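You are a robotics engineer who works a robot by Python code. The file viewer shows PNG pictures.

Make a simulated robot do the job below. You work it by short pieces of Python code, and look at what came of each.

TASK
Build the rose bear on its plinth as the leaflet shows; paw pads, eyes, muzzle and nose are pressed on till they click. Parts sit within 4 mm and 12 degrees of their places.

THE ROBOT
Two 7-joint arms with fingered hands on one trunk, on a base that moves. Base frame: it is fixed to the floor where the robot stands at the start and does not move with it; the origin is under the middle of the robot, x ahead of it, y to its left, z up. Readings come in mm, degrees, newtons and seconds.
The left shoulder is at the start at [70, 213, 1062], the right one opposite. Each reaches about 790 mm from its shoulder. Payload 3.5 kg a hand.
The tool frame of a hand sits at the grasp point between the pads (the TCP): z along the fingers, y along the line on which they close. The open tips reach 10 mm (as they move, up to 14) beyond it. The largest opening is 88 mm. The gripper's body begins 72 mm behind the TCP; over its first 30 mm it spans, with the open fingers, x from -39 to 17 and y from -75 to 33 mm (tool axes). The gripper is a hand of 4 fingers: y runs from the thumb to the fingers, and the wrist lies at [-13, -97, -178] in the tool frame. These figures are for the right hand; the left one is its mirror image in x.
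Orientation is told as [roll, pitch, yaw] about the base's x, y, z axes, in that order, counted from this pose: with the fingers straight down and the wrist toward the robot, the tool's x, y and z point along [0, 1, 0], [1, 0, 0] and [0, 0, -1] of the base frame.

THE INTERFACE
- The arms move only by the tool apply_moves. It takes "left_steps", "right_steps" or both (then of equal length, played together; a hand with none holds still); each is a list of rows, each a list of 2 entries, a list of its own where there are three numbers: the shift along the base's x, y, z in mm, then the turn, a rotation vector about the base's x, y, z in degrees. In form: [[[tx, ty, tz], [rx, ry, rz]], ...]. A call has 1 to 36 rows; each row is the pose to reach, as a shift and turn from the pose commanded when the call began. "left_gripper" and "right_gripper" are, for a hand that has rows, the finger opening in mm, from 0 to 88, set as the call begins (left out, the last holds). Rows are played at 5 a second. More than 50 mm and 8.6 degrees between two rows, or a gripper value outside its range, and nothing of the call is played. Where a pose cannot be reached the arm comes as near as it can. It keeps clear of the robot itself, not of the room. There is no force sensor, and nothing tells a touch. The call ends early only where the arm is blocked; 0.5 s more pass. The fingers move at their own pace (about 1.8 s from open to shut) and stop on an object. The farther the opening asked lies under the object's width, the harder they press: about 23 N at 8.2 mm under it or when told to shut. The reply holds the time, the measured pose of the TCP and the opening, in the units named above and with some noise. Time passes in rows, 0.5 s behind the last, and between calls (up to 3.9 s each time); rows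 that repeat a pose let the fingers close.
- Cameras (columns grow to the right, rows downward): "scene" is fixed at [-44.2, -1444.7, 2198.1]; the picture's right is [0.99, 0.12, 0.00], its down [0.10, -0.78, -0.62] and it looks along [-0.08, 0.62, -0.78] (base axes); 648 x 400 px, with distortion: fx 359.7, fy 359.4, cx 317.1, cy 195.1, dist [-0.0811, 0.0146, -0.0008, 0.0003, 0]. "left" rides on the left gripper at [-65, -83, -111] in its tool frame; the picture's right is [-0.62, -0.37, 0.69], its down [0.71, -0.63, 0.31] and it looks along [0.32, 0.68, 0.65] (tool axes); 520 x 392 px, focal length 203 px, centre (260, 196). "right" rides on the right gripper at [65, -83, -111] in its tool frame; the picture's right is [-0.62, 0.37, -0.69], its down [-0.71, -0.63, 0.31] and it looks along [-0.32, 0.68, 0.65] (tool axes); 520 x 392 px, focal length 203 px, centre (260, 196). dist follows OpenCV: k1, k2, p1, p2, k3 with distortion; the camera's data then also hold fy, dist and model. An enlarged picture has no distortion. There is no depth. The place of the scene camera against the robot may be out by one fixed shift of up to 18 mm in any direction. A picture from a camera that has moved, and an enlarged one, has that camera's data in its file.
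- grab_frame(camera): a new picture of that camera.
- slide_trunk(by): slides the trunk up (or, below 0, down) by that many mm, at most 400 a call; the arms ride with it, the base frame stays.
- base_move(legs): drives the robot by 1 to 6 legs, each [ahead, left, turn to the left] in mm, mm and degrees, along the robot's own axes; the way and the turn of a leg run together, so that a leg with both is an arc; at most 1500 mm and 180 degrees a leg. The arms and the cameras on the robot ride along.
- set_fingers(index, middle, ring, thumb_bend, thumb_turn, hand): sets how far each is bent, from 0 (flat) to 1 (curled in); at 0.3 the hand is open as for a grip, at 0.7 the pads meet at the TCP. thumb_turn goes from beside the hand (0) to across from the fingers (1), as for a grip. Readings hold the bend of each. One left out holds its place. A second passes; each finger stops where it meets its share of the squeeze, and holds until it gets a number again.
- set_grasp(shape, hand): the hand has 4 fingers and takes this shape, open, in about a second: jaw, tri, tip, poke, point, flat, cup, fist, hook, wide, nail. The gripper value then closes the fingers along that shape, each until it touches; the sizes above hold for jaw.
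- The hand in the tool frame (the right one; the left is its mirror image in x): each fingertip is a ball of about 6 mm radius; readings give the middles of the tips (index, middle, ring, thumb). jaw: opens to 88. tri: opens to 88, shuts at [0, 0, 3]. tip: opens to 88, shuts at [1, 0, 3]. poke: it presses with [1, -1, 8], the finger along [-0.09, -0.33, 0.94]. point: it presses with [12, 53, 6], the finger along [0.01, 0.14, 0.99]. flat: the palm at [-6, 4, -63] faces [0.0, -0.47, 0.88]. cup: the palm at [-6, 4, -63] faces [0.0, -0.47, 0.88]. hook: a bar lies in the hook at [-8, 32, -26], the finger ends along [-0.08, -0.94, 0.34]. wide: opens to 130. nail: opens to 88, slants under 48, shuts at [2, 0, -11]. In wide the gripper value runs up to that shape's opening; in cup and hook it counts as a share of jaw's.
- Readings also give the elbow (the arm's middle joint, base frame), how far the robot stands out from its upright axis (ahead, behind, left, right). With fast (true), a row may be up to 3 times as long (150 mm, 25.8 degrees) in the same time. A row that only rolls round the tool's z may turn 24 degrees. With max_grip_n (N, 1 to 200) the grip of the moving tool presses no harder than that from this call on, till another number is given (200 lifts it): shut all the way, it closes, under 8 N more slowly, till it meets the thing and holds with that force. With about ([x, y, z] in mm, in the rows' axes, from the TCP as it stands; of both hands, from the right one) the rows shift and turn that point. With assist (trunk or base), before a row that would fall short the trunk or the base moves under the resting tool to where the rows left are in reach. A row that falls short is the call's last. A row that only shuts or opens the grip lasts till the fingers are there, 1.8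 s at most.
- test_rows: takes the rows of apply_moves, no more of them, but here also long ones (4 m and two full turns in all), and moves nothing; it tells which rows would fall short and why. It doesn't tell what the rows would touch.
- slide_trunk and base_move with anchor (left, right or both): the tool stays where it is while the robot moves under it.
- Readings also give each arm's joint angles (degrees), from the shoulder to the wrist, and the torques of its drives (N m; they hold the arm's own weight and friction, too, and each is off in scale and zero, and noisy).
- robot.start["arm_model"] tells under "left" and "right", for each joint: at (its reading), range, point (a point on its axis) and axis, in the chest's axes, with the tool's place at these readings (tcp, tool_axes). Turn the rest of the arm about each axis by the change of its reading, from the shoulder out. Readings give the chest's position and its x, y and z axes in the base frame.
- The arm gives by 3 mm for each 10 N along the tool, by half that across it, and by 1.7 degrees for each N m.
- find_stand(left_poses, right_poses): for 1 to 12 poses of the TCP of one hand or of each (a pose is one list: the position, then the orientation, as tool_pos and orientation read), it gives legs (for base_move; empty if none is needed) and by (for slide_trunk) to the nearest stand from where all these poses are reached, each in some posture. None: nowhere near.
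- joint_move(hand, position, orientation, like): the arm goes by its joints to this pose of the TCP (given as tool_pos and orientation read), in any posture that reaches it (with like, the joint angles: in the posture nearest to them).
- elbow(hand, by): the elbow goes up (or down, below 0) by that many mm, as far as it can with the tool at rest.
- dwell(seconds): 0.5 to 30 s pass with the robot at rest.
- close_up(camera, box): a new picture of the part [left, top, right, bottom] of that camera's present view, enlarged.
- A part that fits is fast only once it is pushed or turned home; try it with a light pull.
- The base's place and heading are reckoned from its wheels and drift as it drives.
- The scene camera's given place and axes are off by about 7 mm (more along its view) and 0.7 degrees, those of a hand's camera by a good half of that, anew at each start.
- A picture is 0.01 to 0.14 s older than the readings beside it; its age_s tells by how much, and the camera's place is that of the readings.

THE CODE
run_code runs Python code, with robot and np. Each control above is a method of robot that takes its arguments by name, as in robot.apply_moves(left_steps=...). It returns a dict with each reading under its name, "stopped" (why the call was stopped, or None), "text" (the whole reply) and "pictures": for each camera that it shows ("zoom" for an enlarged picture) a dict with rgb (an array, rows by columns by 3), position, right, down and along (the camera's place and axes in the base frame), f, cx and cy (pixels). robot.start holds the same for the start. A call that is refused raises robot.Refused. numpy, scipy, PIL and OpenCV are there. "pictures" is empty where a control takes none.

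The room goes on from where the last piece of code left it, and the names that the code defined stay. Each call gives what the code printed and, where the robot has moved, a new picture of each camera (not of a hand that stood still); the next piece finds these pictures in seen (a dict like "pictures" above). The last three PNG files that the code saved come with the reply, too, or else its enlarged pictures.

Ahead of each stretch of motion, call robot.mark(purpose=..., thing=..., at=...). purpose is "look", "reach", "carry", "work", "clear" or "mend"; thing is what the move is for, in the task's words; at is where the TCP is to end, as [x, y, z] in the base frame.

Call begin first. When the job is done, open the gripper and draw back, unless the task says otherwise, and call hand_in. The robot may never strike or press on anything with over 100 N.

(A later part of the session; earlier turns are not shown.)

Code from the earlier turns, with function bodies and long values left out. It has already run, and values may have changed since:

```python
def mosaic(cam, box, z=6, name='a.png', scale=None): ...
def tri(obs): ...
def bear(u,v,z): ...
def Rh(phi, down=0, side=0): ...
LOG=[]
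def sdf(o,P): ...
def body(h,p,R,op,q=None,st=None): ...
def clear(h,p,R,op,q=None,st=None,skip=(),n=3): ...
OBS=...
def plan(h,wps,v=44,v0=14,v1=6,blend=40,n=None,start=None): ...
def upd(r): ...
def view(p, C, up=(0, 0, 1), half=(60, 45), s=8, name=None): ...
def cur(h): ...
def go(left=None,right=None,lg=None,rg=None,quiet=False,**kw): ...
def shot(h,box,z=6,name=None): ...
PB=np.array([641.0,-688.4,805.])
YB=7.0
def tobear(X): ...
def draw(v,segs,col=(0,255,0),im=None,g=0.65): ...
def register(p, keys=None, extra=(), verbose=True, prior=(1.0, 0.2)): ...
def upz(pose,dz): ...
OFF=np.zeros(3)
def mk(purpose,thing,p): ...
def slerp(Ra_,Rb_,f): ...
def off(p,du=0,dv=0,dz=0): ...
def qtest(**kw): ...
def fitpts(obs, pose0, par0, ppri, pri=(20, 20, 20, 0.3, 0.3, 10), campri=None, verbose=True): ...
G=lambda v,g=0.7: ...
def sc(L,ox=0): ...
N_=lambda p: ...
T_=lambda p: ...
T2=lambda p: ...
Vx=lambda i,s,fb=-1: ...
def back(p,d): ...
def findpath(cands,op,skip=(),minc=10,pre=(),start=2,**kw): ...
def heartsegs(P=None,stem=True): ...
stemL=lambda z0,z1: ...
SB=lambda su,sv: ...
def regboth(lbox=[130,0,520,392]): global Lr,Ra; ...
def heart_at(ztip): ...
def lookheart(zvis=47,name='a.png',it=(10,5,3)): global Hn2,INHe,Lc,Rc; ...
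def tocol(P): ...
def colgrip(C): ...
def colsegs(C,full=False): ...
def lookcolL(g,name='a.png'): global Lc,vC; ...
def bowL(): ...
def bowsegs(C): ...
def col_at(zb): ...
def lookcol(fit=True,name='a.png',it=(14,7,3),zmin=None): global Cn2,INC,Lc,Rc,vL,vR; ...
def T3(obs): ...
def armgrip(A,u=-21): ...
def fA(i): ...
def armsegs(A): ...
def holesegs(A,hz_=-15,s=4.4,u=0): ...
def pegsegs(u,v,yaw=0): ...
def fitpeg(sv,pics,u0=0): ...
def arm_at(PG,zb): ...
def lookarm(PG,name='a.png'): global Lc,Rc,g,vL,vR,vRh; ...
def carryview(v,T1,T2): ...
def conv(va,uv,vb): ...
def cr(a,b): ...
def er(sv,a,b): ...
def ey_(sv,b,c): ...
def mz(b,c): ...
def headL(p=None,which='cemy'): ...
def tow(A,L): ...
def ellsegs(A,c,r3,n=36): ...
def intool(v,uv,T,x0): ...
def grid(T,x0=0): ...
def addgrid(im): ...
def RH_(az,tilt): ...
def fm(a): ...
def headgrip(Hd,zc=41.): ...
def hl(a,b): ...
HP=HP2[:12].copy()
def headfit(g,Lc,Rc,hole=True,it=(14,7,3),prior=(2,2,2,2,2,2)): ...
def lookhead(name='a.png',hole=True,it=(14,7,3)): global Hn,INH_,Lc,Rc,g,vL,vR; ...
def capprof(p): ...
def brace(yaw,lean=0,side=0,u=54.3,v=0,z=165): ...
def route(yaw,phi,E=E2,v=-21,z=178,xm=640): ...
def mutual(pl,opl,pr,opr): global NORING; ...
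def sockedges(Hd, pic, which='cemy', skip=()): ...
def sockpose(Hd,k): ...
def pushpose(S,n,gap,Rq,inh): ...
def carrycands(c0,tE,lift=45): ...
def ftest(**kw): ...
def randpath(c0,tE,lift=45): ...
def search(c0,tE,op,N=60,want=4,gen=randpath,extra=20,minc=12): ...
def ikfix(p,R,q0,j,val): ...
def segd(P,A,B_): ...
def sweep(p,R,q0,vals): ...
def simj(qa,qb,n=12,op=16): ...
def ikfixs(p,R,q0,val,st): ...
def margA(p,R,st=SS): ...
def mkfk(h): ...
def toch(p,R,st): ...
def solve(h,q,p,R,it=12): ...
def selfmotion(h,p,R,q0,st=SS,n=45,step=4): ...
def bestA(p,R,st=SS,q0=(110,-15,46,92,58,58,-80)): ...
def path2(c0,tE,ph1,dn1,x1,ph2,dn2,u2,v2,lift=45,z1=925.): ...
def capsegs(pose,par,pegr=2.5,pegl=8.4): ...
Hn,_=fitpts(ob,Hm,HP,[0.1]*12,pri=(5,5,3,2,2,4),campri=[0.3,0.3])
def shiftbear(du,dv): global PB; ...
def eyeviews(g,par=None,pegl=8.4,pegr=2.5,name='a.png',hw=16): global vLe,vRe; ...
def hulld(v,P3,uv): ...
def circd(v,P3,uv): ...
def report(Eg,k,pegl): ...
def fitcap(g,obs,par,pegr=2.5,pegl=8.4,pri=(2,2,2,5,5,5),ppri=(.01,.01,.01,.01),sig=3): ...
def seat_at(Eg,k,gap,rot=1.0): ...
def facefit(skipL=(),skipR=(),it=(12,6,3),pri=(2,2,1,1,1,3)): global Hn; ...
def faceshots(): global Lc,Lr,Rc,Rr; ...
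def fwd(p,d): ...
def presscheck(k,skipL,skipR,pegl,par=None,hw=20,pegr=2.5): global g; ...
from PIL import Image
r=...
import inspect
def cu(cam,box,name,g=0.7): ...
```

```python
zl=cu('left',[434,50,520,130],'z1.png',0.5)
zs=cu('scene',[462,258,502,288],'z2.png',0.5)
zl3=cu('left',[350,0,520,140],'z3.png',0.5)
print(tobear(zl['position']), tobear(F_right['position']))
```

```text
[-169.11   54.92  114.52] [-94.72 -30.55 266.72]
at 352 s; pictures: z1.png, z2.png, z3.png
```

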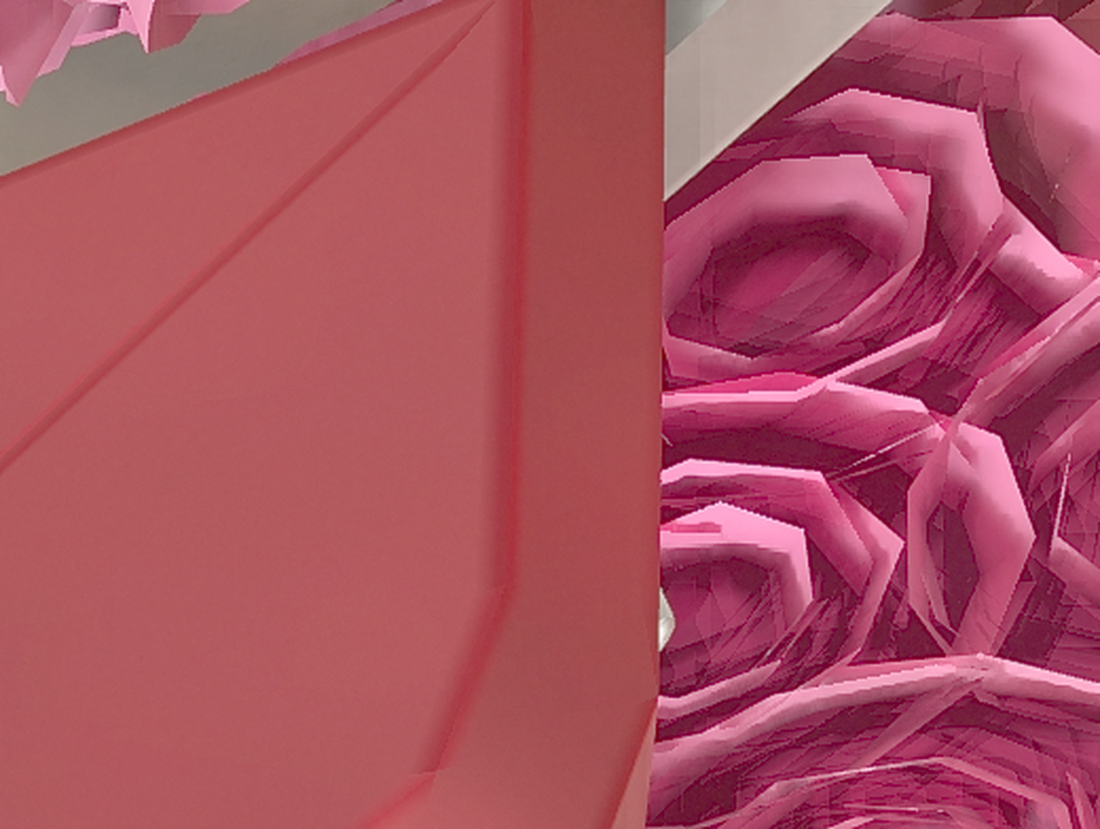

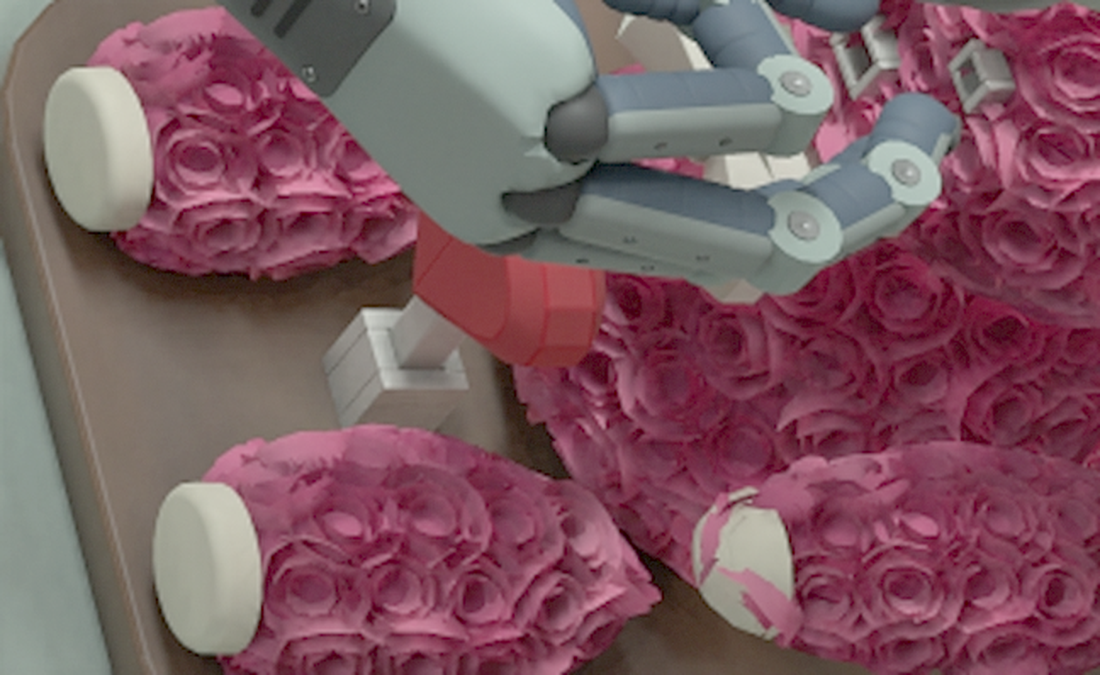

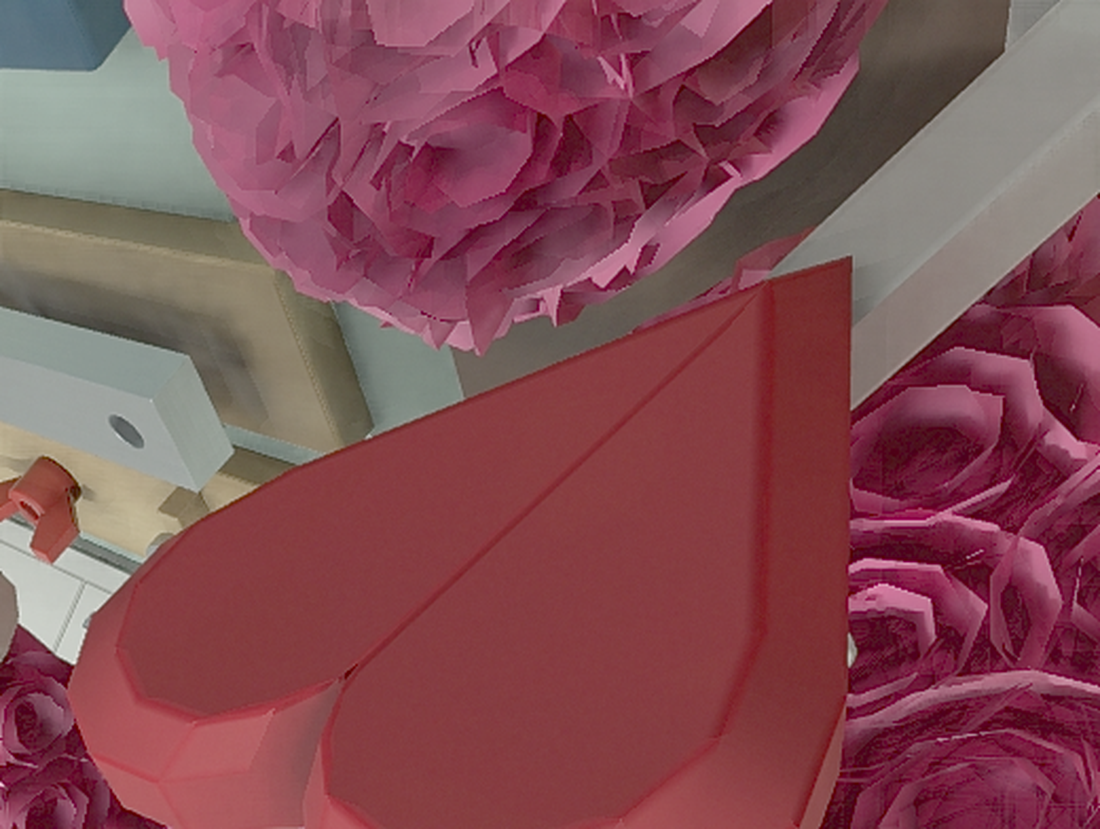

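```python
import dis
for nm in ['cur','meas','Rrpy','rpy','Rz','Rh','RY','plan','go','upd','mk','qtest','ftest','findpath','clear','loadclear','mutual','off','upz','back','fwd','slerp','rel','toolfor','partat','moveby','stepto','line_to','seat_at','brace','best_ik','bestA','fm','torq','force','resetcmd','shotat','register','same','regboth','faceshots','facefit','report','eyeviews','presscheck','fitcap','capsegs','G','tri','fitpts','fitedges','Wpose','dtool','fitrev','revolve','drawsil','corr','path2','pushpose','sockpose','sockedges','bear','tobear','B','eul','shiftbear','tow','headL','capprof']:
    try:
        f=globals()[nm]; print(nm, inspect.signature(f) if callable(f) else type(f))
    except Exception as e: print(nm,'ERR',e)
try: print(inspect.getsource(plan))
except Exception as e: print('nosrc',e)
print(cur('left'),cur('right'))
print(PB,YB,OFF if 'OFF' in globals() else None)
print(OBS)
```

```text
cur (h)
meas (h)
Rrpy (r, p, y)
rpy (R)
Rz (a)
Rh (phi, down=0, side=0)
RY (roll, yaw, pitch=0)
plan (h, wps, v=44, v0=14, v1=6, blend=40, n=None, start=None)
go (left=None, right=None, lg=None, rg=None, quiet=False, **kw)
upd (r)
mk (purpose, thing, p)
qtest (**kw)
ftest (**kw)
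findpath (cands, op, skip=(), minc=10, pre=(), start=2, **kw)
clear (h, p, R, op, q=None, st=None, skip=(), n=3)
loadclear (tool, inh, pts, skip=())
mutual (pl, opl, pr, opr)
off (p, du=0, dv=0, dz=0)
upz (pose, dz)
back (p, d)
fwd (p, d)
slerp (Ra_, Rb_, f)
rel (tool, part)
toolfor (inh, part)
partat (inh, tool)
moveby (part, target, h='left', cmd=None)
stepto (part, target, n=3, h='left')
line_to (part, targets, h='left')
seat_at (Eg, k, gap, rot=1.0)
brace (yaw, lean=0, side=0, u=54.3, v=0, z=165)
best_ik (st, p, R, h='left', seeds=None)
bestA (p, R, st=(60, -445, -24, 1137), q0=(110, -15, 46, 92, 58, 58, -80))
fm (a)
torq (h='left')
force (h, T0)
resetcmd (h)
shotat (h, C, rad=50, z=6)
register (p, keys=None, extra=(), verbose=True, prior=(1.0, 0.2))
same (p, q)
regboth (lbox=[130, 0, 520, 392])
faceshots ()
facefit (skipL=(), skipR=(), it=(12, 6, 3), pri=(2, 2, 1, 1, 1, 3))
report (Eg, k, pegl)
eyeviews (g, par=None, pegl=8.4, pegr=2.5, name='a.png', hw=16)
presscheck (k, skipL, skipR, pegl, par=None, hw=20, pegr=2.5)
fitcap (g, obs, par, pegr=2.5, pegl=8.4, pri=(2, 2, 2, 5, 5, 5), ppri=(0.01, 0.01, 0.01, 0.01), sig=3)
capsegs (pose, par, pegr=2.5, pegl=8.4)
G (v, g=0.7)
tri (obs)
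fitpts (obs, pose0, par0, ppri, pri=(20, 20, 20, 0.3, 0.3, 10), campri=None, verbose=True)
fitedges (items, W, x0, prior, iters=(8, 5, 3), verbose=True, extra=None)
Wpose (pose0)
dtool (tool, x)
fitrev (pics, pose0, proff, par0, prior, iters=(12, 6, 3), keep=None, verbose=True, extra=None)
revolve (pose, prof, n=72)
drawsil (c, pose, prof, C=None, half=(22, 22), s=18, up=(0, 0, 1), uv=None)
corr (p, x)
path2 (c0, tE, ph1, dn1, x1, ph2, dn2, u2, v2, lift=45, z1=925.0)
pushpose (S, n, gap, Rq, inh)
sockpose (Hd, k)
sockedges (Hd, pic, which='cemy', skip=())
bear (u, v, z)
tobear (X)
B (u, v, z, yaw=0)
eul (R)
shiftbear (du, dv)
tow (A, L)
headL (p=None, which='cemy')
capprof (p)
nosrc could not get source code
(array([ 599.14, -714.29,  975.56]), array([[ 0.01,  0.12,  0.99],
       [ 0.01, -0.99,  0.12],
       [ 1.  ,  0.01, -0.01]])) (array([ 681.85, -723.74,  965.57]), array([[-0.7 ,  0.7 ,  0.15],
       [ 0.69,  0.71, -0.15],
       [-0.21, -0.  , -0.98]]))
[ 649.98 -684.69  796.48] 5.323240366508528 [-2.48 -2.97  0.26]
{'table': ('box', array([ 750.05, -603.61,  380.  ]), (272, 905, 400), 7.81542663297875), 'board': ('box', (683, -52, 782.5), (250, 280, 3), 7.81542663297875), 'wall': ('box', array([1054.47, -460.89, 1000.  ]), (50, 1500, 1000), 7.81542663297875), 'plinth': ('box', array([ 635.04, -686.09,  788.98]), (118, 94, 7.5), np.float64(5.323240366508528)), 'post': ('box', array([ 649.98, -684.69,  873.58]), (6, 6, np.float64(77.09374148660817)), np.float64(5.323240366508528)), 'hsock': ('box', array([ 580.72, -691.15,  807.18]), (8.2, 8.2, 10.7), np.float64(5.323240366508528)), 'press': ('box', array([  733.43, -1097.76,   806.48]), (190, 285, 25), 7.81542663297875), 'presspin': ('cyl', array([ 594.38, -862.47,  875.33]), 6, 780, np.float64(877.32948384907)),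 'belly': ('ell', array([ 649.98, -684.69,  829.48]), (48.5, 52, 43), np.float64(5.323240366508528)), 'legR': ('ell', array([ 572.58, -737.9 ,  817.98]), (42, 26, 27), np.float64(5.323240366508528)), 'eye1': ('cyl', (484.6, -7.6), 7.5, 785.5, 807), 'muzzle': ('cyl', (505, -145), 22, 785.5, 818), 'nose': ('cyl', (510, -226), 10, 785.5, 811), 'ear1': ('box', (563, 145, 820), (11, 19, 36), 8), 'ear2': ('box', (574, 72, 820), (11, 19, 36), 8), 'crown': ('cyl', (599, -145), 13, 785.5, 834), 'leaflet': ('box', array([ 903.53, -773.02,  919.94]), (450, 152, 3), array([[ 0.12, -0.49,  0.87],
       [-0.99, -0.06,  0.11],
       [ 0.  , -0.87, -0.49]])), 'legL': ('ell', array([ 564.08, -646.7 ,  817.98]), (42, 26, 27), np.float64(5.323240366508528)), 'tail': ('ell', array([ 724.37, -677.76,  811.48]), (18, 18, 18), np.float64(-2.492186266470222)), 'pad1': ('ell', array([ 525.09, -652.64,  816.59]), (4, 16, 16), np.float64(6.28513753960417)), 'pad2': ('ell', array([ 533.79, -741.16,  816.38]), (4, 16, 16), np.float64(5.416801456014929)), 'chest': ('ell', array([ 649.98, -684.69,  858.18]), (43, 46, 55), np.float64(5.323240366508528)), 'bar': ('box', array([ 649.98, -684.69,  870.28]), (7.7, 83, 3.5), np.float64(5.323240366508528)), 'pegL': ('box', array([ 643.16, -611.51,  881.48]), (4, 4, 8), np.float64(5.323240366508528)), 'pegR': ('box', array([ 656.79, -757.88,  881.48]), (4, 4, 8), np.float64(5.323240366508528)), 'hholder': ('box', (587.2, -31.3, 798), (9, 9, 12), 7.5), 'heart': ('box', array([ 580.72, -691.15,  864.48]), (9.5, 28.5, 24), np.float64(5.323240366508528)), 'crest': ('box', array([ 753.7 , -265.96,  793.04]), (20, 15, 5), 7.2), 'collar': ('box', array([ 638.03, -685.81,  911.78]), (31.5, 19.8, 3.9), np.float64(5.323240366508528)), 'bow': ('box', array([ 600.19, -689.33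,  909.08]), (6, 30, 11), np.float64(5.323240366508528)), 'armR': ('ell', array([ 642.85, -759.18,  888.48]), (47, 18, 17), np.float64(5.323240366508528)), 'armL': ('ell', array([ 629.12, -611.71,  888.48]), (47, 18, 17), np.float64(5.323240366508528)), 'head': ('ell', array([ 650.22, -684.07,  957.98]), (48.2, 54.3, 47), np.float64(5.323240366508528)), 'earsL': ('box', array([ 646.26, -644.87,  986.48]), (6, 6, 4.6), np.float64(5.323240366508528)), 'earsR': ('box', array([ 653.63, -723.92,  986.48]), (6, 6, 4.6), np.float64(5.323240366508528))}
at 352 s; pictures: none, as the robot has not moved
```

```python
import dis,io,contextlib
def mini(f):
    out=[]
    for i in dis.get_instructions(f):
        if i.opname.startswith(('LOAD_','STORE_')) or 'CALL' in i.opname or 'BINARY' in i.opname or 'COMPARE' in i.opname or 'RETURN' in i.opname:
            if i.opname in('PRECALL',): continue
            a=i.argrepr if i.argrepr else ''
            if hasattr(i.argval,'co_name'): a='<'+i.argval.co_name+'>'
            a=a.replace('NULL + ','').replace(' + NULL','').replace('NULL|self + ','')
            out.append(('='+a if i.opname.startswith('STORE') else a if i.opname.startswith('LOAD') else i.opname[:4]+a))
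    print(f.__name__,':',' '.join(out)); print()
for f in [go,path2,qtest,ftest,off,fwd,back,upz,Rh,pushpose,brace,clear,mutual,mk,upd]:
    mini(f)
print(type(LOG),len(LOG)); print(LOG[-1].keys() if isinstance(LOG[-1],dict) else type(LOG[-1]))
```

```text
go : 'left' left 'right' right h ps =h, ps ps h list ps CALL =H =h =ps max <<genexpr>> H values|self CALL CALL CALL =n H =h, H h BINA H, h BINA -1 BINA n len H, h BINA CALL BINA- BINA* BINA+= = range 0 n 36 CALL =i H h =h, h '_steps' BINA+ torows H, h BINA i, i 36 BINA+ BINA CMD h BINA CALL =a =h i 0 COMPbool(==) lg lg, a 'left_gripper' = rg rg, a 'right_gripper' = upd robot apply_moves () a kw CALL CALL =r H =h np array|self H, h BINA min i 35 BINA+ n 1 BINA- CALL BINA 0 BINA float CALL H, h BINA min i 35 BINA+ n 1 BINA- CALL BINA 1 BINA CMD h = r 'stopped' BINA quiet H =h meas h CALL =p, R print 't' r 'time_s' BINA h, p r, h '_orientation' BINA+ BINA 'err' p, H h BINA -1 BINA 0 BINA BINA- np degrees|self Rot from_matrix|self R, H h BINA -1 BINA 1 BINA T BINA@ CALL as_rotvec|self CALL CALL 'open' r, h '_opening' BINA+ BINA 'q' np round|self curq h CALL CALL astype|self int CALL tolist|self CALL 'chest' r 'chest position' BINA 2 BINA CALL r 'stopped' BINA print 'STOPPED' r 'stopped' BINA '(CMD must be reset)' CALL r 'text' BINA split|self '\n' CALL l =l ':' l l split|self ':' CALL 0 BINA robot start 'joints allow a turn' l l =extra =l extra print extra CALL r RETU =ps =h =h =l

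path2 : tobear tE 0 BINA CALL 2 BINA =z upz c0, lift CALL np array|self x1 -300 z1 CALL Rh ph1, dn1 CALL bear u2, v2 z CALL Rh ph2, dn2 CALL off back tE 14 CALL 0 25 0 CALL 0 BINA tE 1 BINA back tE 10 CALL tE RETU

qtest : io StringIO CALL =b contextlib redirect_stdout b CALL test () kw CALL =ok None None None CALL ok b getvalue|self CALL None 110 BINA strip|self CALL RETU

ftest : io StringIO|self CALL =b contextlib redirect_stdout|self b CALL test () kw CALL =ok None None None CALL ok b getvalue|self CALL strip|self CALL RETU

off : p 0 BINA Rz YB CALL np array|self du, dv dz float CALL BINA@ BINA+ p 1 BINA RETU

fwd : p 0 BINA dirv d BINA* BINA+ p 1 BINA RETU

back : p 0 BINA p 1 BINA None None 2 BINA d BINA* BINA- p 1 BINA RETU

upz : pose 0 BINA np array|self 0 0 dz CALL BINA+ pose 1 BINA RETU

Rh : Rax (1, 0, 0) (0, 0, 1) CALL =R Rot from_euler|self 'x' phi True ('degrees',) CALL as_matrix|self CALL R BINA@ =R Rz YB side BINA+ CALL Rot from_euler|self 'y' down True ('degrees',) CALL as_matrix|self CALL BINA@ R BINA@ RETU

pushpose : S, n gap BINA* BINA+ Rq, inh 0 BINA BINA@ BINA- Rq RETU

brace : RY 0 yaw CALL Rot from_euler|self 'xy' lean side True ('degrees',) CALL as_matrix|self CALL BINA@ =R bear u, v z CALL R np array|self (4.5, 49.5, 2.2) CALL BINA@ BINA- R RETU

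clear : body h, p R, op q, st CALL =P, r =out OBS items|self CALL =k, o k, skip sdf o, P CALL r BINA- =d int d argmin|self CALL CALL =i, out append|self round float d, i BINA CALL 1 CALL k, i CALL out sort|self CALL out None n BINA RETU

mutual : body 'left' pl 0 BINA pl 1 BINA opl CALL None 2 BINA =A, ra NORING =nr False =NORING body 'right' pr 0 BINA pr 1 BINA opr CALL None 2 BINA =Bb, rb nr =NORING map np array A, Bb ra, rb CALL =A, Bb =ra, rb np linalg norm|self A None None None BINA Bb None BINA BINA- 2 ('axis',) CALL ra None None None BINA BINA- rb None BINA BINA- =d np unravel_index|self d argmin|self CALL d shape CALL =i, j round float d min|self CALL CALL 1 CALL int i CALL int j CALL RETU

mk : robot mark|self purpose, thing Rz OFF 2 BINA CALL np array|self p float CALL OFF 0 BINA OFF 1 BINA 0 BINA- BINA@ round|self CALL tolist|self CALL ('purpose', 'thing', 'at') CALL RETUNone

upd : r ST 'r' = LOG append|self r items|self CALL k v =k, v k 'pictures' COMPbool(!=) k, v =v =k CALL r RETU =v =k

<class 'list'> 158
dict_keys(['stopped', 'text', 'time_s', 'left_tool_pos', 'left_orientation', 'left_opening', 'left_shape', 'left_bend', 'left_fingertips', 'left_joint angles', 'left_joint torques', 'left_elbow', 'right_tool_pos', 'right_orientation', 'right_opening', 'right_shape', 'right_bend', 'right_fingertips', 'right_joint angles', 'right_joint torques', 'right_elbow', "left joints allow a turn about the tool's z of", 'trunk travel left (down, up)', 'robot x, y, heading', 'stands out', 'chest position', 'chest axes'])
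at 352 s; pictures: none, as the robot has not moved
```

```python
c0=cur('left'); r0=cur('right')
zb=tobear(c0[0])[2]
W1=off(c0,-12,10,0)
W2=(bear(-85,85,zb+5),Rh(80,10))
pl=plan('left',[W1,W2],v=40)
n=len(pl); print(n)
pr=plan('right',[off(r0,12,0,0)],n=3)
print(len(pr))
pl=[c0]+pl
print(ftest(left=pl,right=pr+[pr[-1]]*(len(pl)-len(pr))))
for p_ in pl: print(np.round(tobear(p_[0]),1),clear('left',p_[0],p_[1],16),mutual(p_,16,pr[-1],88))
def campose(h,pose):
    if h=='left': c=np.array([-65,-83,-111.]); rt=[-0.62,-0.37,0.69]; dn=[0.71,-0.63,0.31]; al=[0.32,0.68,0.65]
    else: c=np.array([65,-83,-111.]); rt=[-0.62,0.37,-0.69]; dn=[-0.71,-0.63,0.31]; al=[-0.32,0.68,0.65]
    return dict(position=pose[0]+pose[1]@c,right=pose[1]@rt,down=pose[1]@dn,along=pose[1]@al,f=203,cx=260,cy=196)
def pj(c,X):
    d=np.asarray(X)-c['position']; z=d@c['along']; return np.round([c['cx']+c['f']*(d@c['right'])/z,c['cy']+c['f']*(d@c['down'])/z,z])
cL=campose('left',W2); cR=campose('right',pr[-1]); print(tobear(cL['position']),tobear(cR['position']))
for X in [(-69,-20,0),(-100,-15,0),(-130,0,0),(-50,-25,10),(-160,-30,-15),(-50,-20,90)]:
    print(X,pj(cL,bear(*X)),pj(cR,bear(*X)))
```

```text
6
3
(True, 'test: every row is in reach')
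[-53.4 -24.7 179.1] [(0.3, 'head', 18), (34.1, 'pad1', 27), (37.6, 'earsR', 6)] (35.8, 12, 27)
[-63.1 -15.9 179.1] [(8.6, 'head', 18), (42.2, 'pad1', 27), (44.5, 'bow', 0)] (35.2, 12, 27)
[-69.4   5.9 180.1] [(14.1, 'head', 0), (46.7, 'bow', 0), (50.4, 'pad1', 27)] (35.5, 12, 27)
[-76.8  43.3 182. ] [(26.0, 'head', 0), (51.2, 'bow', 0), (55.9, 'pad1', 23)] (50.3, 13, 27)
[-81.5  67.2 183.2] [(40.3, 'head', 0), (58.5, 'bow', 0), (60.0, 'pad1', 23)] (66.4, 13, 27)
[-83.9  79.4 183.8] [(48.8, 'head', 0), (62.6, 'pad1', 23), (65.2, 'bow', 0)] (76.1, 13, 27)
[-85.   85.  184.1] [(53.0, 'head', 0), (63.9, 'pad1', 23), (68.8, 'bow', 0)] (80.9, 13, 27)
[-207.93  155.45  126.12] [-79.17 -28.81 264.15]
(-69, -20, 0) [420.  26. 168.] [ -4. 237. 159.]
(-100, -15, 0) [425. -17. 142.] [-80. 237. 135.]
(-130, 0, 0) [447. -77. 112.] [-185.  219.  112.]
(-50, -25, 10) [405.  54. 187.] [ 34. 239. 169.]
(-160, -30, -15) [ 436. -181.  104.] [-329.  292.   93.]
(-50, -20, 90) [330. 113. 209.] [ 56. 227. 124.]
at 352 s; pictures: scene
```

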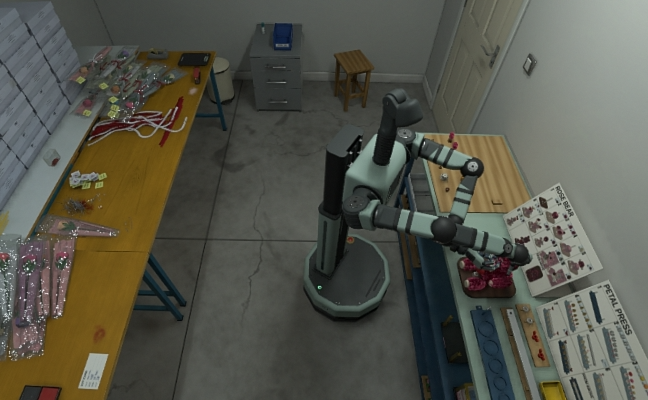

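```python
W2=(bear(-95,75,175),Rh(75,52))
pl=plan('left',[W1,(bear(-76,30,180),Rh(86,14)),W2],v=40)
pl=[c0]+pl
prr=pr+[pr[-1]]*(len(pl)-len(pr))
print(qtest(left=pl,right=prr))
for p_ in pl: print(np.round(tobear(p_[0]),1),clear('left',p_[0],p_[1],16),mutual(p_,16,pr[-1],88))
cL=campose('left',W2); print(tobear(cL['position']))
for X in [(-69,-20,0),(-100,-15,0),(-130,0,0),(-50,-25,10),(-160,-30,-15),(-50,-20,90)]:
    print(X,pj(cL,bear(*X)))
```

```text
(False, 'test: left hand would fall short: row 10, 11, 12 (row 10: joint 3, 7 at its end (1 is at the shoulder); short')
[-53.4 -24.7 179.1] [(0.3, 'head', 18), (34.1, 'pad1', 27), (37.6, 'earsR', 6)] (35.8, 12, 27)
[-63.1 -16.1 179.1] [(8.7, 'head', 18), (42.3, 'pad1', 27), (44.5, 'bow', 0)] (35.2, 12, 27)
[-68.4  -2.1 179.3] [(14.3, 'head', 0), (45.5, 'bow', 0), (51.3, 'pad1', 27)] (33.8, 12, 27)
[-73.5  19.2 179.7] [(18.5, 'head', 0), (47.3, 'bow', 0), (56.0, 'collar', 0)] (36.4, 13, 27)
[-77.8  33.8 179.4] [(24.7, 'head', 6), (48.8, 'bow', 0), (58.2, 'collar', 0)] (39.0, 13, 27)
[-81.2  42.4 178.6] [(28.6, 'head', 6), (49.7, 'bow', 0), (60.2, 'collar', 0)] (41.0, 13, 27)
[-84.6  50.3 177.7] [(32.9, 'head', 6), (51.0, 'bow', 0), (62.8, 'pad1', 0)] (44.1, 13, 27)
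[-87.9  58.3 176.9] [(37.8, 'head', 6), (53.6, 'bow', 0), (62.1, 'pad1', 0)] (48.7, 13, 27)
[-91.3  66.2 176. ] [(43.2, 'head', 6), (57.2, 'bow', 0), (62.1, 'pad1', 0)] (54.5, 13, 27)
[-93.4  71.2 175.4] [(47.0, 'head', 6), (59.9, 'bow', 0), (62.6, 'pad1', 0)] (58.9, 13, 27)
[-94.5  73.8 175.1] [(48.9, 'head', 6), (61.5, 'bow', 0), (63.0, 'pad1', 0)] (61.1, 14, 27)
[-95.  75. 175.] [(49.9, 'head', 6), (62.2, 'bow', 0), (63.2, 'pad1', 0)] (62.1, 14, 27)
[-229.74  138.35  210.59]
(-69, -20, 0) [379. 161. 262.]
(-100, -15, 0) [397. 144. 235.]
(-130, 0, 0) [426. 130. 202.]
(-50, -25, 10) [363. 169. 277.]
(-160, -30, -15) [441.  85. 199.]
(-50, -20, 90) [310. 175. 257.]
at 352 s; pictures: scene
```

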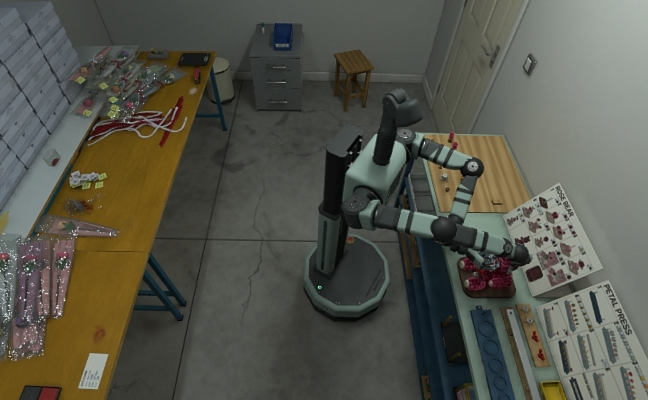

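```python
for (ph_,dn_,sd_) in [(75,35,0),(60,40,0),(50,40,0),(60,50,0),(40,45,0),(70,45,-15),(60,45,-20)]:
    W2=(bear(-95,75,175),Rh(ph_,dn_,sd_))
    pl=[c0]+plan('left',[W1,(bear(-76,30,180),slerp(c0[1],W2[1],0.27)),W2],v=40)
    prr=pr+[pr[-1]]*(len(pl)-len(pr))
    cL=campose('left',W2)
    print(ph_,dn_,sd_,len(pl),qtest(left=pl,right=prr),np.round(tobear(cL['position'])),pj(cL,bear(-100,-15,0)),pj(cL,bear(-50,-20,90)))
```

```text
75 35 0 10 (True, 'test: every row is in reach') [-234.  138.  170.] [424. 102. 193.] [325. 159. 238.]
60 40 0 12 (True, 'test: every row is in reach') [-243.  114.  171.] [469. 126. 174.] [343. 160. 226.]
50 40 0 12 (True, 'test: every row is in reach') [-246.   97.  167.] [508. 141. 155.] [359. 159. 213.]
60 50 0 13 (True, 'test: every row is in reach') [-241.  114.  197.] [440. 148. 201.] [331. 167. 239.]
40 45 0 14 (True, 'test: every row is in reach') [-248.   79.  179.] [522. 174. 152.] [369. 164. 207.]
70 45 -15 12 (True, 'test: every row is in reach') [-217.  166.  190.] [410. 148. 226.] [322. 188. 256.]
60 45 -20 12 (True, 'test: every row is in reach') [-220.  163.  184.] [430. 161. 214.] [331. 192. 250.]
at 352 s; pictures: scene
```

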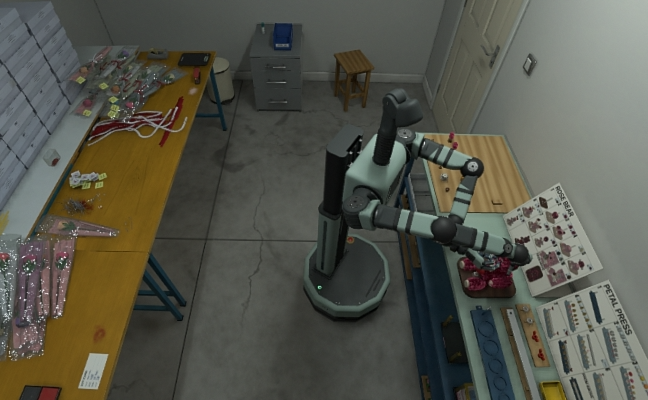

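```python
W2=(bear(-95,70,172),Rh(60,50,0))
pl=[c0]+plan('left',[W1,(bear(-76,30,180),slerp(c0[1],W2[1],0.27)),W2],v=40)
prr=pr+[pr[-1]]*(len(pl)-len(pr))
print(qtest(left=pl,right=prr)); print(min(clear('left',p_[0],p_[1],16)[0][0] for p_ in pl[2:]),min(mutual(p_,16,pr[-1],88)[0] for p_ in pl))
mk('mend','dropped eye',W2[0])
r=go(left=pl,right=prr)
zl=cu('left',[300,60,520,226],'z1.png',0.55)
zr=cu('right',[0,130,190,320],'z2.png',0.55)
zs=cu('scene',[445,240,525,305],'z3.png',0.55)
```

```text
(True, 'test: every row is in reach')
13.7 33.6
t 355.2 left [ 549.38 -624.54  967.1 ] [36.2, -18.8, -61.0] err [ 0.49 -0.73 -1.38] [ 0.04 -0.19  0.14] open 15.8 q [56, 27, 108, 124, -14, 91, -160] chest 1139.1
t 355.2 right [ 689.73 -721.99  963.4 ] [-11.8, 0.1, 45.0] err [-4.07  0.64 -2.17] [ 0.07  0.21 -0.06] open 87.0 q [108, -4, 32, 39, 2, -42, -68] chest 1139.1
at 355 s; pictures: scene, right, left, z1.png, z2.png, z3.png
```

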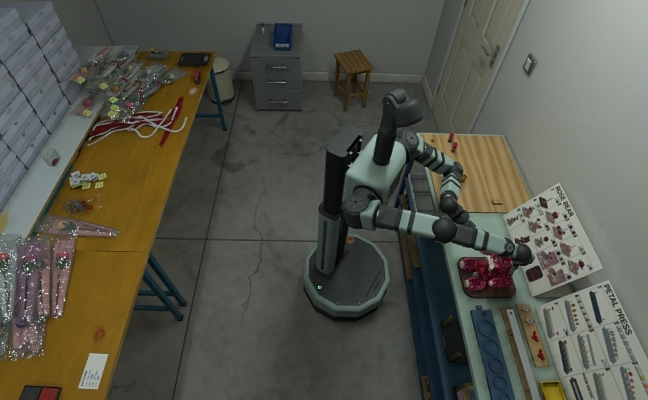

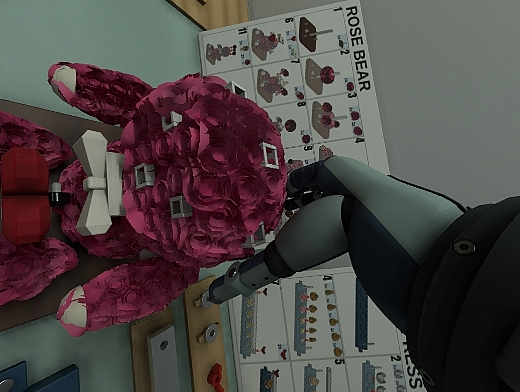

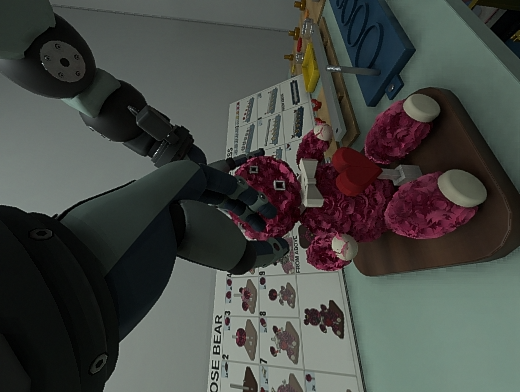

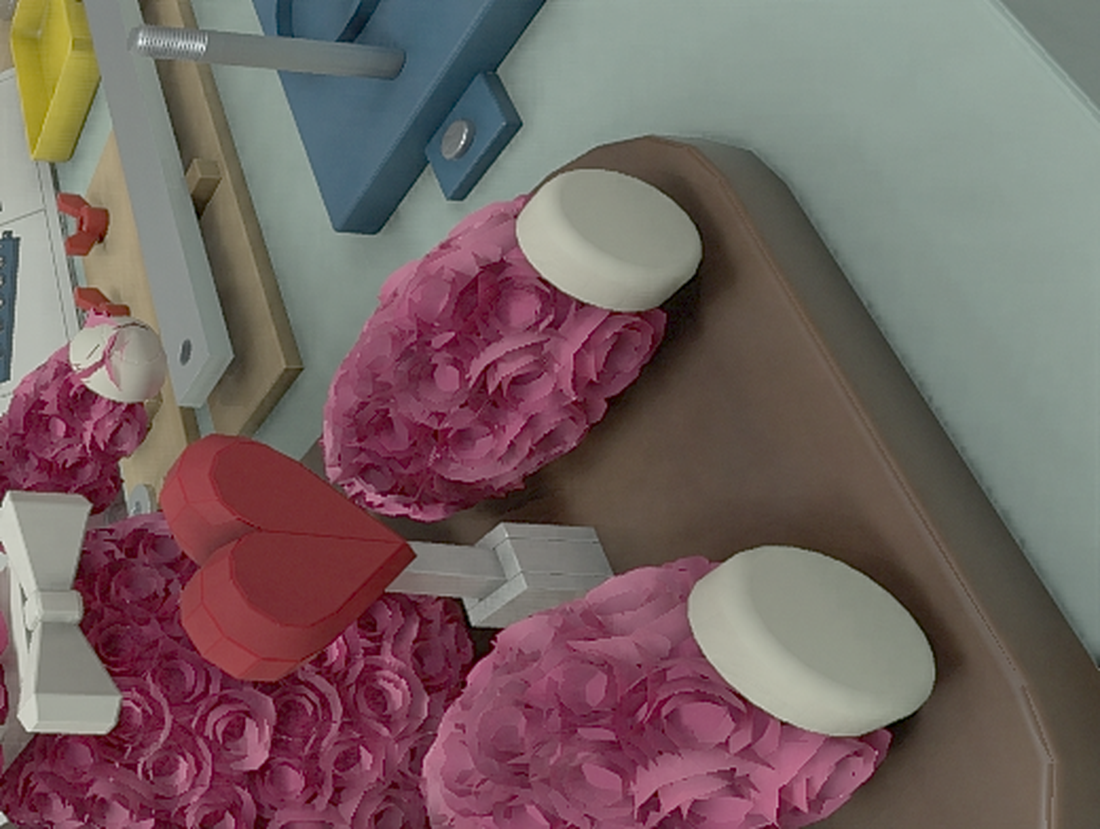

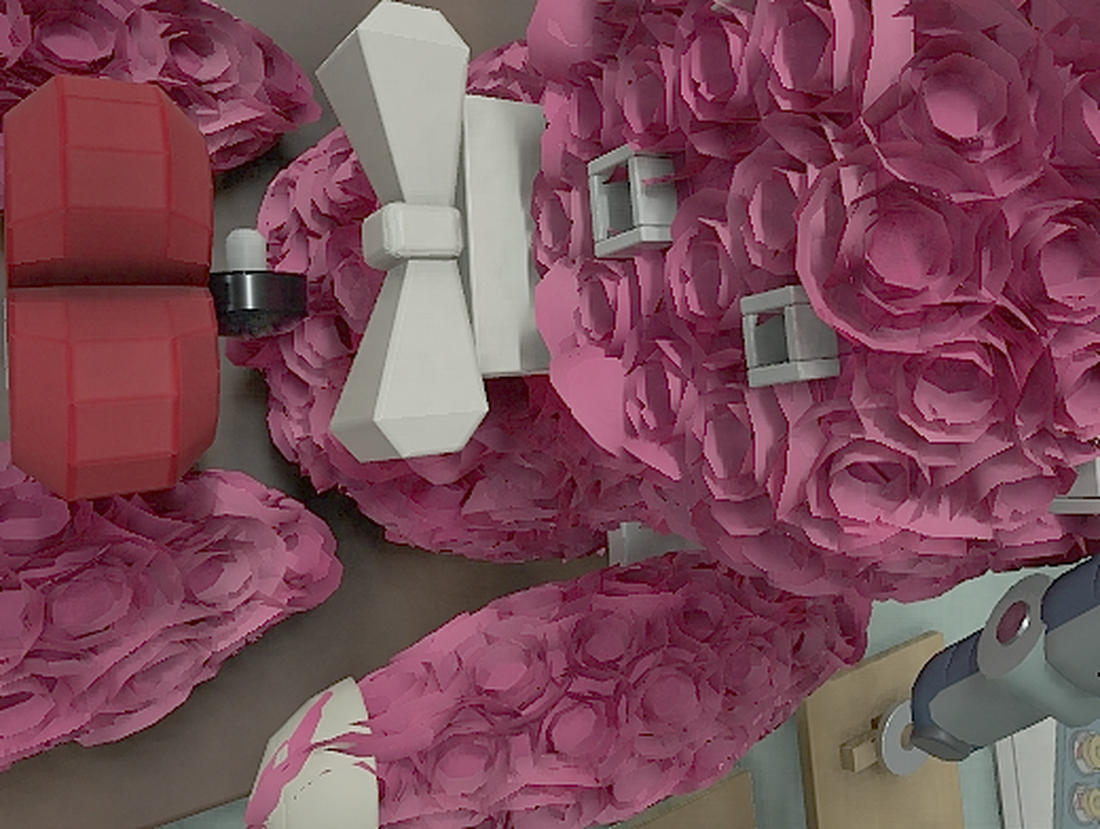

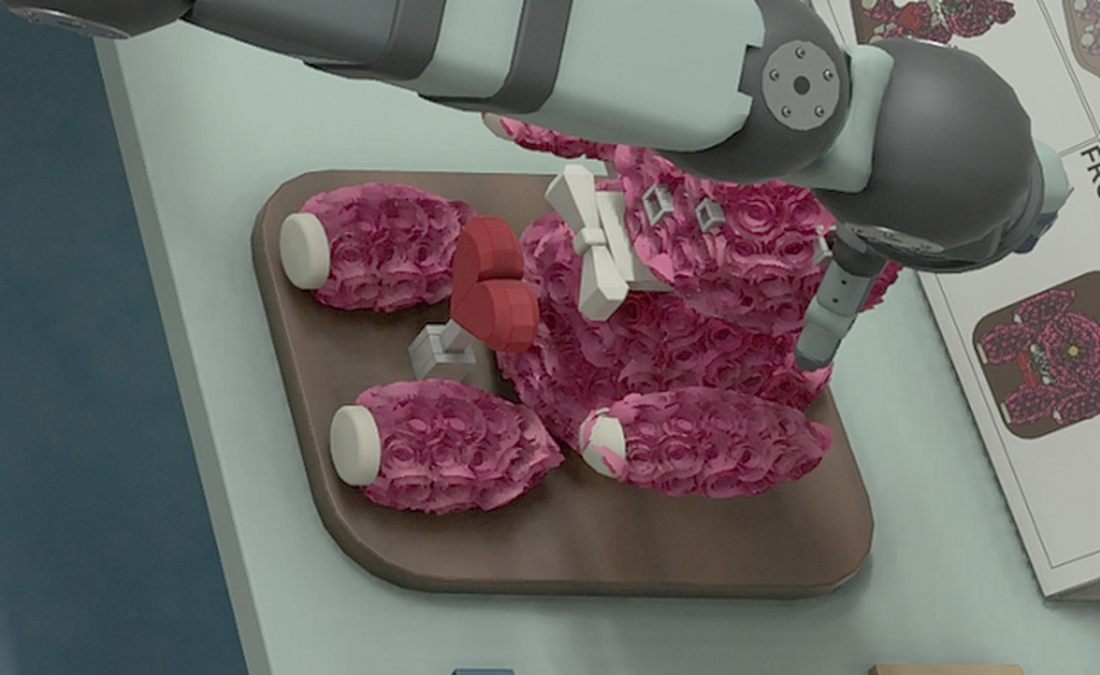

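```python
ZE=cu('right',[15,160,102,240],'z1.png',0.5)
ZE2=cu('left',[320,130,420,215],'z2.png',0.5)
print(ZE['rgb'].shape,ZE['f'],ZE['cx'],ZE['cy'])
for f in [shot,register,faceshots,facefit,fitpts,fitcap,tri,view,G,draw,eyeviews,body,sdf]:
    mini(f)
print(HP,Hn)
```

```text
(392, 520, 3) 994.6 1247.3 176.4
shot : fuse mosaic h, box z, name ('z', 'name') CALL h CALL RETU

register : p =q np zeros|self (0, 3) CALL =X np zeros|self (0, 2) CALL =U range 2 CALL =it np zeros|self (0, 3) CALL =X np zeros|self (0, 2) CALL =U keys KEYS =kk enumerate PL1 PL2 CALL =i, P_ pmatch cams kk BINA q, P_ it 0 COMPbool(==) 24 6 ('search',) CALL =ua, ub len ua CALL 10 COMPbool(>=) X append|self onplane cams kk BINA ua pls i BINA CALLINTRINSIC_LIST_TO_TUPLE CALL CALL U append|self ub CALL np vstack|self X CALL =X np vstack|self U CALL =U len X CALL =n np full|self n 1 max 0.4 0.4 np sqrt|self n 100 BINA/ CALL BINA* CALL BINA/ CALL =w len extra CALL np vstack|self X extra e =e, e 0 BINA =e CALL =X np vstack|self U extra e =e, e 1 BINA =e CALL =U np r_ w np full|self len extra CALL 1.6666666666666667 CALL BINA =w len X CALL print 'no matches' CALL p RETU least_squares U X p prior w <<lambda>> np zeros|self 6 CALL 'soft_l1' ('loss',) CALL =s applycal p dtool p 'tool' BINA s x CALL CALL =q verbose print 'reg' p 'h' BINA n 'd' s x 'rms' round float np sqrt|self np median|self proj q X CALL U BINA- 2 BINA** sum|self 1 CALL CALL CALL CALL 2 CALL 'true-cmd' q 'tool' BINA 0 BINA p 'cmd' BINA 0 BINA BINA- np degrees|self Rot from_matrix|self q 'tool' BINA 1 BINA p 'cmd' BINA 1 BINA T BINA@ CALL as_rotvec|self CALL CALL CALL q RETU =e =e

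faceshots : register shot 'right' (100, 0, 380, 330) 4 ('z',) CALL CALL =Rr register shot 'left' (130, 0, 520, 392) 4 ('z',) CALL CALL =Lr same shotat 'left' bear -40 0 165 CALL 48 CALL Lr CALL =Lc same shotat 'right' bear -22 0 185 CALL 55 CALL Rr CALL =Rc RETUNone

facefit : fitedges Lc sockedges Hn Lc 'ym' skipL CALL Rc sockedges Hn Rc 'cey' skipR CALL Wpose Hn CALL np zeros|self 6 CALL pri, it CALL =x dtool Hn x CALL =Hn RETUNone

fitpts : np array|self par0 float CALL =par0 len par0 CALL =n campri 0.01 len obs CALL BINA* =campri campri n obs par0 pose0 ppri pri <res> =res least_squares res np zeros|self 6 n BINA+ 3 len obs CALL BINA* BINA+ CALL 'soft_l1' 2 ('loss', 'f_scale') CALL =s, s x =x np sqrt|self np diag|self np linalg inv|self s jac T s jac BINA@ CALL CALL CALL =sd dtool pose0 x None 6 BINA CALL =pose verbose print 'pose' np round|self pose 0 BINA 2 CALL np round|self Rotation from_matrix|self pose 1 BINA CALL as_euler|self 'xyz' True ('degrees',) CALL 2 CALL 'sd' np round|self sd None 6 BINA 2 CALL CALL print 'par' np round|self par0 x 6 6 n BINA+ BINA BINA+ 2 CALL 'sd' np round|self sd 6 6 n BINA+ BINA 2 CALL 'cam' np round|self x 6 n BINA+ None BINA 1 CALL CALL len s fun CALL len x CALL BINA- =m print 'res max' np round|self np abs|self s fun None m BINA CALL max|self CALL 1 CALL 'rms' np round|self np sqrt|self s fun None m BINA 2 BINA** mean|self CALL CALL 2 CALL CALL pose par0 x 6 6 n BINA+ BINA BINA+ RETU

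fitcap : g par pegl pegr <mod> =mod mod obs ppri pri sig <res> =res least_squares res np zeros|self 10 CALL 'soft_l1' 1.5 ('loss', 'f_scale') CALL =s np sqrt|self np diag|self np linalg inv|self s jac T s jac BINA@ CALL CALL CALL =sd print 'x' np round|self s x 2 CALL 'sd' np round|self sd 2 CALL 'res' np round|self s fun None -10 BINA 1 CALL CALL mod s x CALL =m, m 0 BINA m 2 BINA m 3 BINA RETU

tri : np zeros|self (3, 3) CALL =A np zeros|self 3 CALL =b obs =p, uv ray p uv CALLINTRINSIC_LIST_TO_TUPLE CALL =d np eye|self 3 CALL np outer|self d, d CALL BINA- =M, A M BINA+= =A, b M, p 'position' BINA BINA@ BINA+= =b np linalg solve|self A, b CALL =X obs p uv =p, uv np linalg norm|self np cross|self X, p 'position' BINA BINA- ray p uv CALLINTRINSIC_LIST_TO_TUPLE CALL CALL CALL =res =p =uv X np round|self res 1 CALL RETU =uv =p

view : np array|self C float CALL p 'position' BINA BINA- =d np linalg norm|self d CALL =D, d D BINA/= =d np cross|self d, up CALL =rt, rt np linalg norm|self rt CALL BINA/= =rt np cross|self d, rt CALL =dn int 2 half 0 BINA BINA* s BINA* CALL int 2 half 1 BINA BINA* s BINA* CALL =H, W dict p 'position' BINA rt, dn d, D s BINA* W 2 BINA/ H 2 BINA/ ('position', 'right', 'down', 'along', 'f', 'cx', 'cy') CALL =q <<lambda>> =K <<lambda>> =M K q CALL M q CALL BINA@ np linalg inv|self M p CALL CALL BINA@ np linalg inv|self K p CALL CALL BINA@ =Hm cv2 warpPerspective|self p 'rgb' BINA Hm, W H cv2 INTER_CUBIC ('flags',) CALL q 'rgb' = name save q, name CALL q RETU

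<lambda> : np asarray|self gam v 'rgb' BINA g CALL CALL RETU

draw : im gam v 'rgb' BINA g CALL copy|self CALL im =im segs =A, B proj v, A CALL proj v, B CALL =b, a cv2 line|self im tuple a 16 BINA* round|self CALL astype|self int CALL tolist|self CALL CALL tuple b 16 BINA* round|self CALL astype|self int CALL tolist|self CALL CALL col 1 cv2 LINE_AA 4 CALL im RETU

eyeviews : par EPAR par =par view Lc g 0 BINA g 1 BINA None None 2 BINA 2 BINA* BINA- hw, hw 450 hw BINA/ ('half', 's') CALL =vLe view Rc g 0 BINA g 1 BINA None None 2 BINA 3 BINA* BINA- ax hw, hw 450 hw BINA/ ('up', 'half', 's') CALL =vRe tow Hn headL 'ym' ('which',) CALL CALL capsegs g, par pegr, pegl CALL BINA+ =sg show draw vLe sg CALL draw vRe sg CALL name ('name',) CALL RETUNone

body : hand_spheres h, op CALL =S, S None None None 3 BINA R T BINA@ p BINA+ =P, S None None 3 BINA =r q ARM h BINA fk|self q CALL 2 BINA =J, J (3, 0, 0) BINA+ Rz st 2 BINA CALL T BINA@ st 0 BINA st 1 BINA st 3 BINA BINA+ =J np array|self np linspace|self 0 1 6 CALL t =t, J 4 BINA J 3 BINA J 4 BINA BINA- t BINA* BINA+ =t CALL =F np vstack|self P, F CALL =P np r_ r 50 5 BINA* 58 BINA =r P, r RETU =t

sdf : o 0 BINA =k k 'cyl' COMPbool(==) o =_, c =r, z0 =z1 np linalg norm|self P None None None 2 BINA np array|self c CALL None 2 BINA BINA- 1 ('axis',) CALL r BINA- =a np abs|self P None None 2 BINA z0, z1 BINA+ 2 BINA/ BINA- CALL z1, z0 BINA- 2 BINA/ BINA- =b np minimum|self np maximum|self a, b CALL 0 CALL np hypot|self np maximum|self a 0 CALL np maximum|self b 0 CALL CALL BINA+ RETU k 'box' COMPbool(==) o =_, c =hs, R np isscalar|self R CALL Rz R CALL R =R np abs|self P np array|self c CALL BINA- R BINA@ CALL np array|self hs CALL BINA- =q np linalg norm|self np maximum|self q 0 CALL 1 ('axis',) CALL np minimum|self q max|self 1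 CALL 0 CALL BINA+ RETU k 'ell' COMPbool(==) o =_, c =hs, yaw P np array|self c CALL BINA- Rz yaw CALL BINA@ =q np linalg norm|self q, hs BINA/ 1 ('axis',) CALL =k0 np linalg norm|self q np array|self hs CALL 2 BINA** BINA/ 1 ('axis',) CALL =k1 k0, k0 1 BINA- BINA* np maximum|self k1 1e-09 CALL BINA/ RETU RETUNone

[ 90.32   6.29  39.4   75.17   6.04 -35.95  20.97  58.57   4.87 -36.42  27.98   6.38] (array([ 655.36, -685.93,  917.84]), array([[ 0.99, -0.11, -0.05],
       [ 0.11,  0.99, -0.  ],
       [ 0.05, -0.  ,  1.  ]]))
at 355 s; pictures: z1.png, z2.png
```

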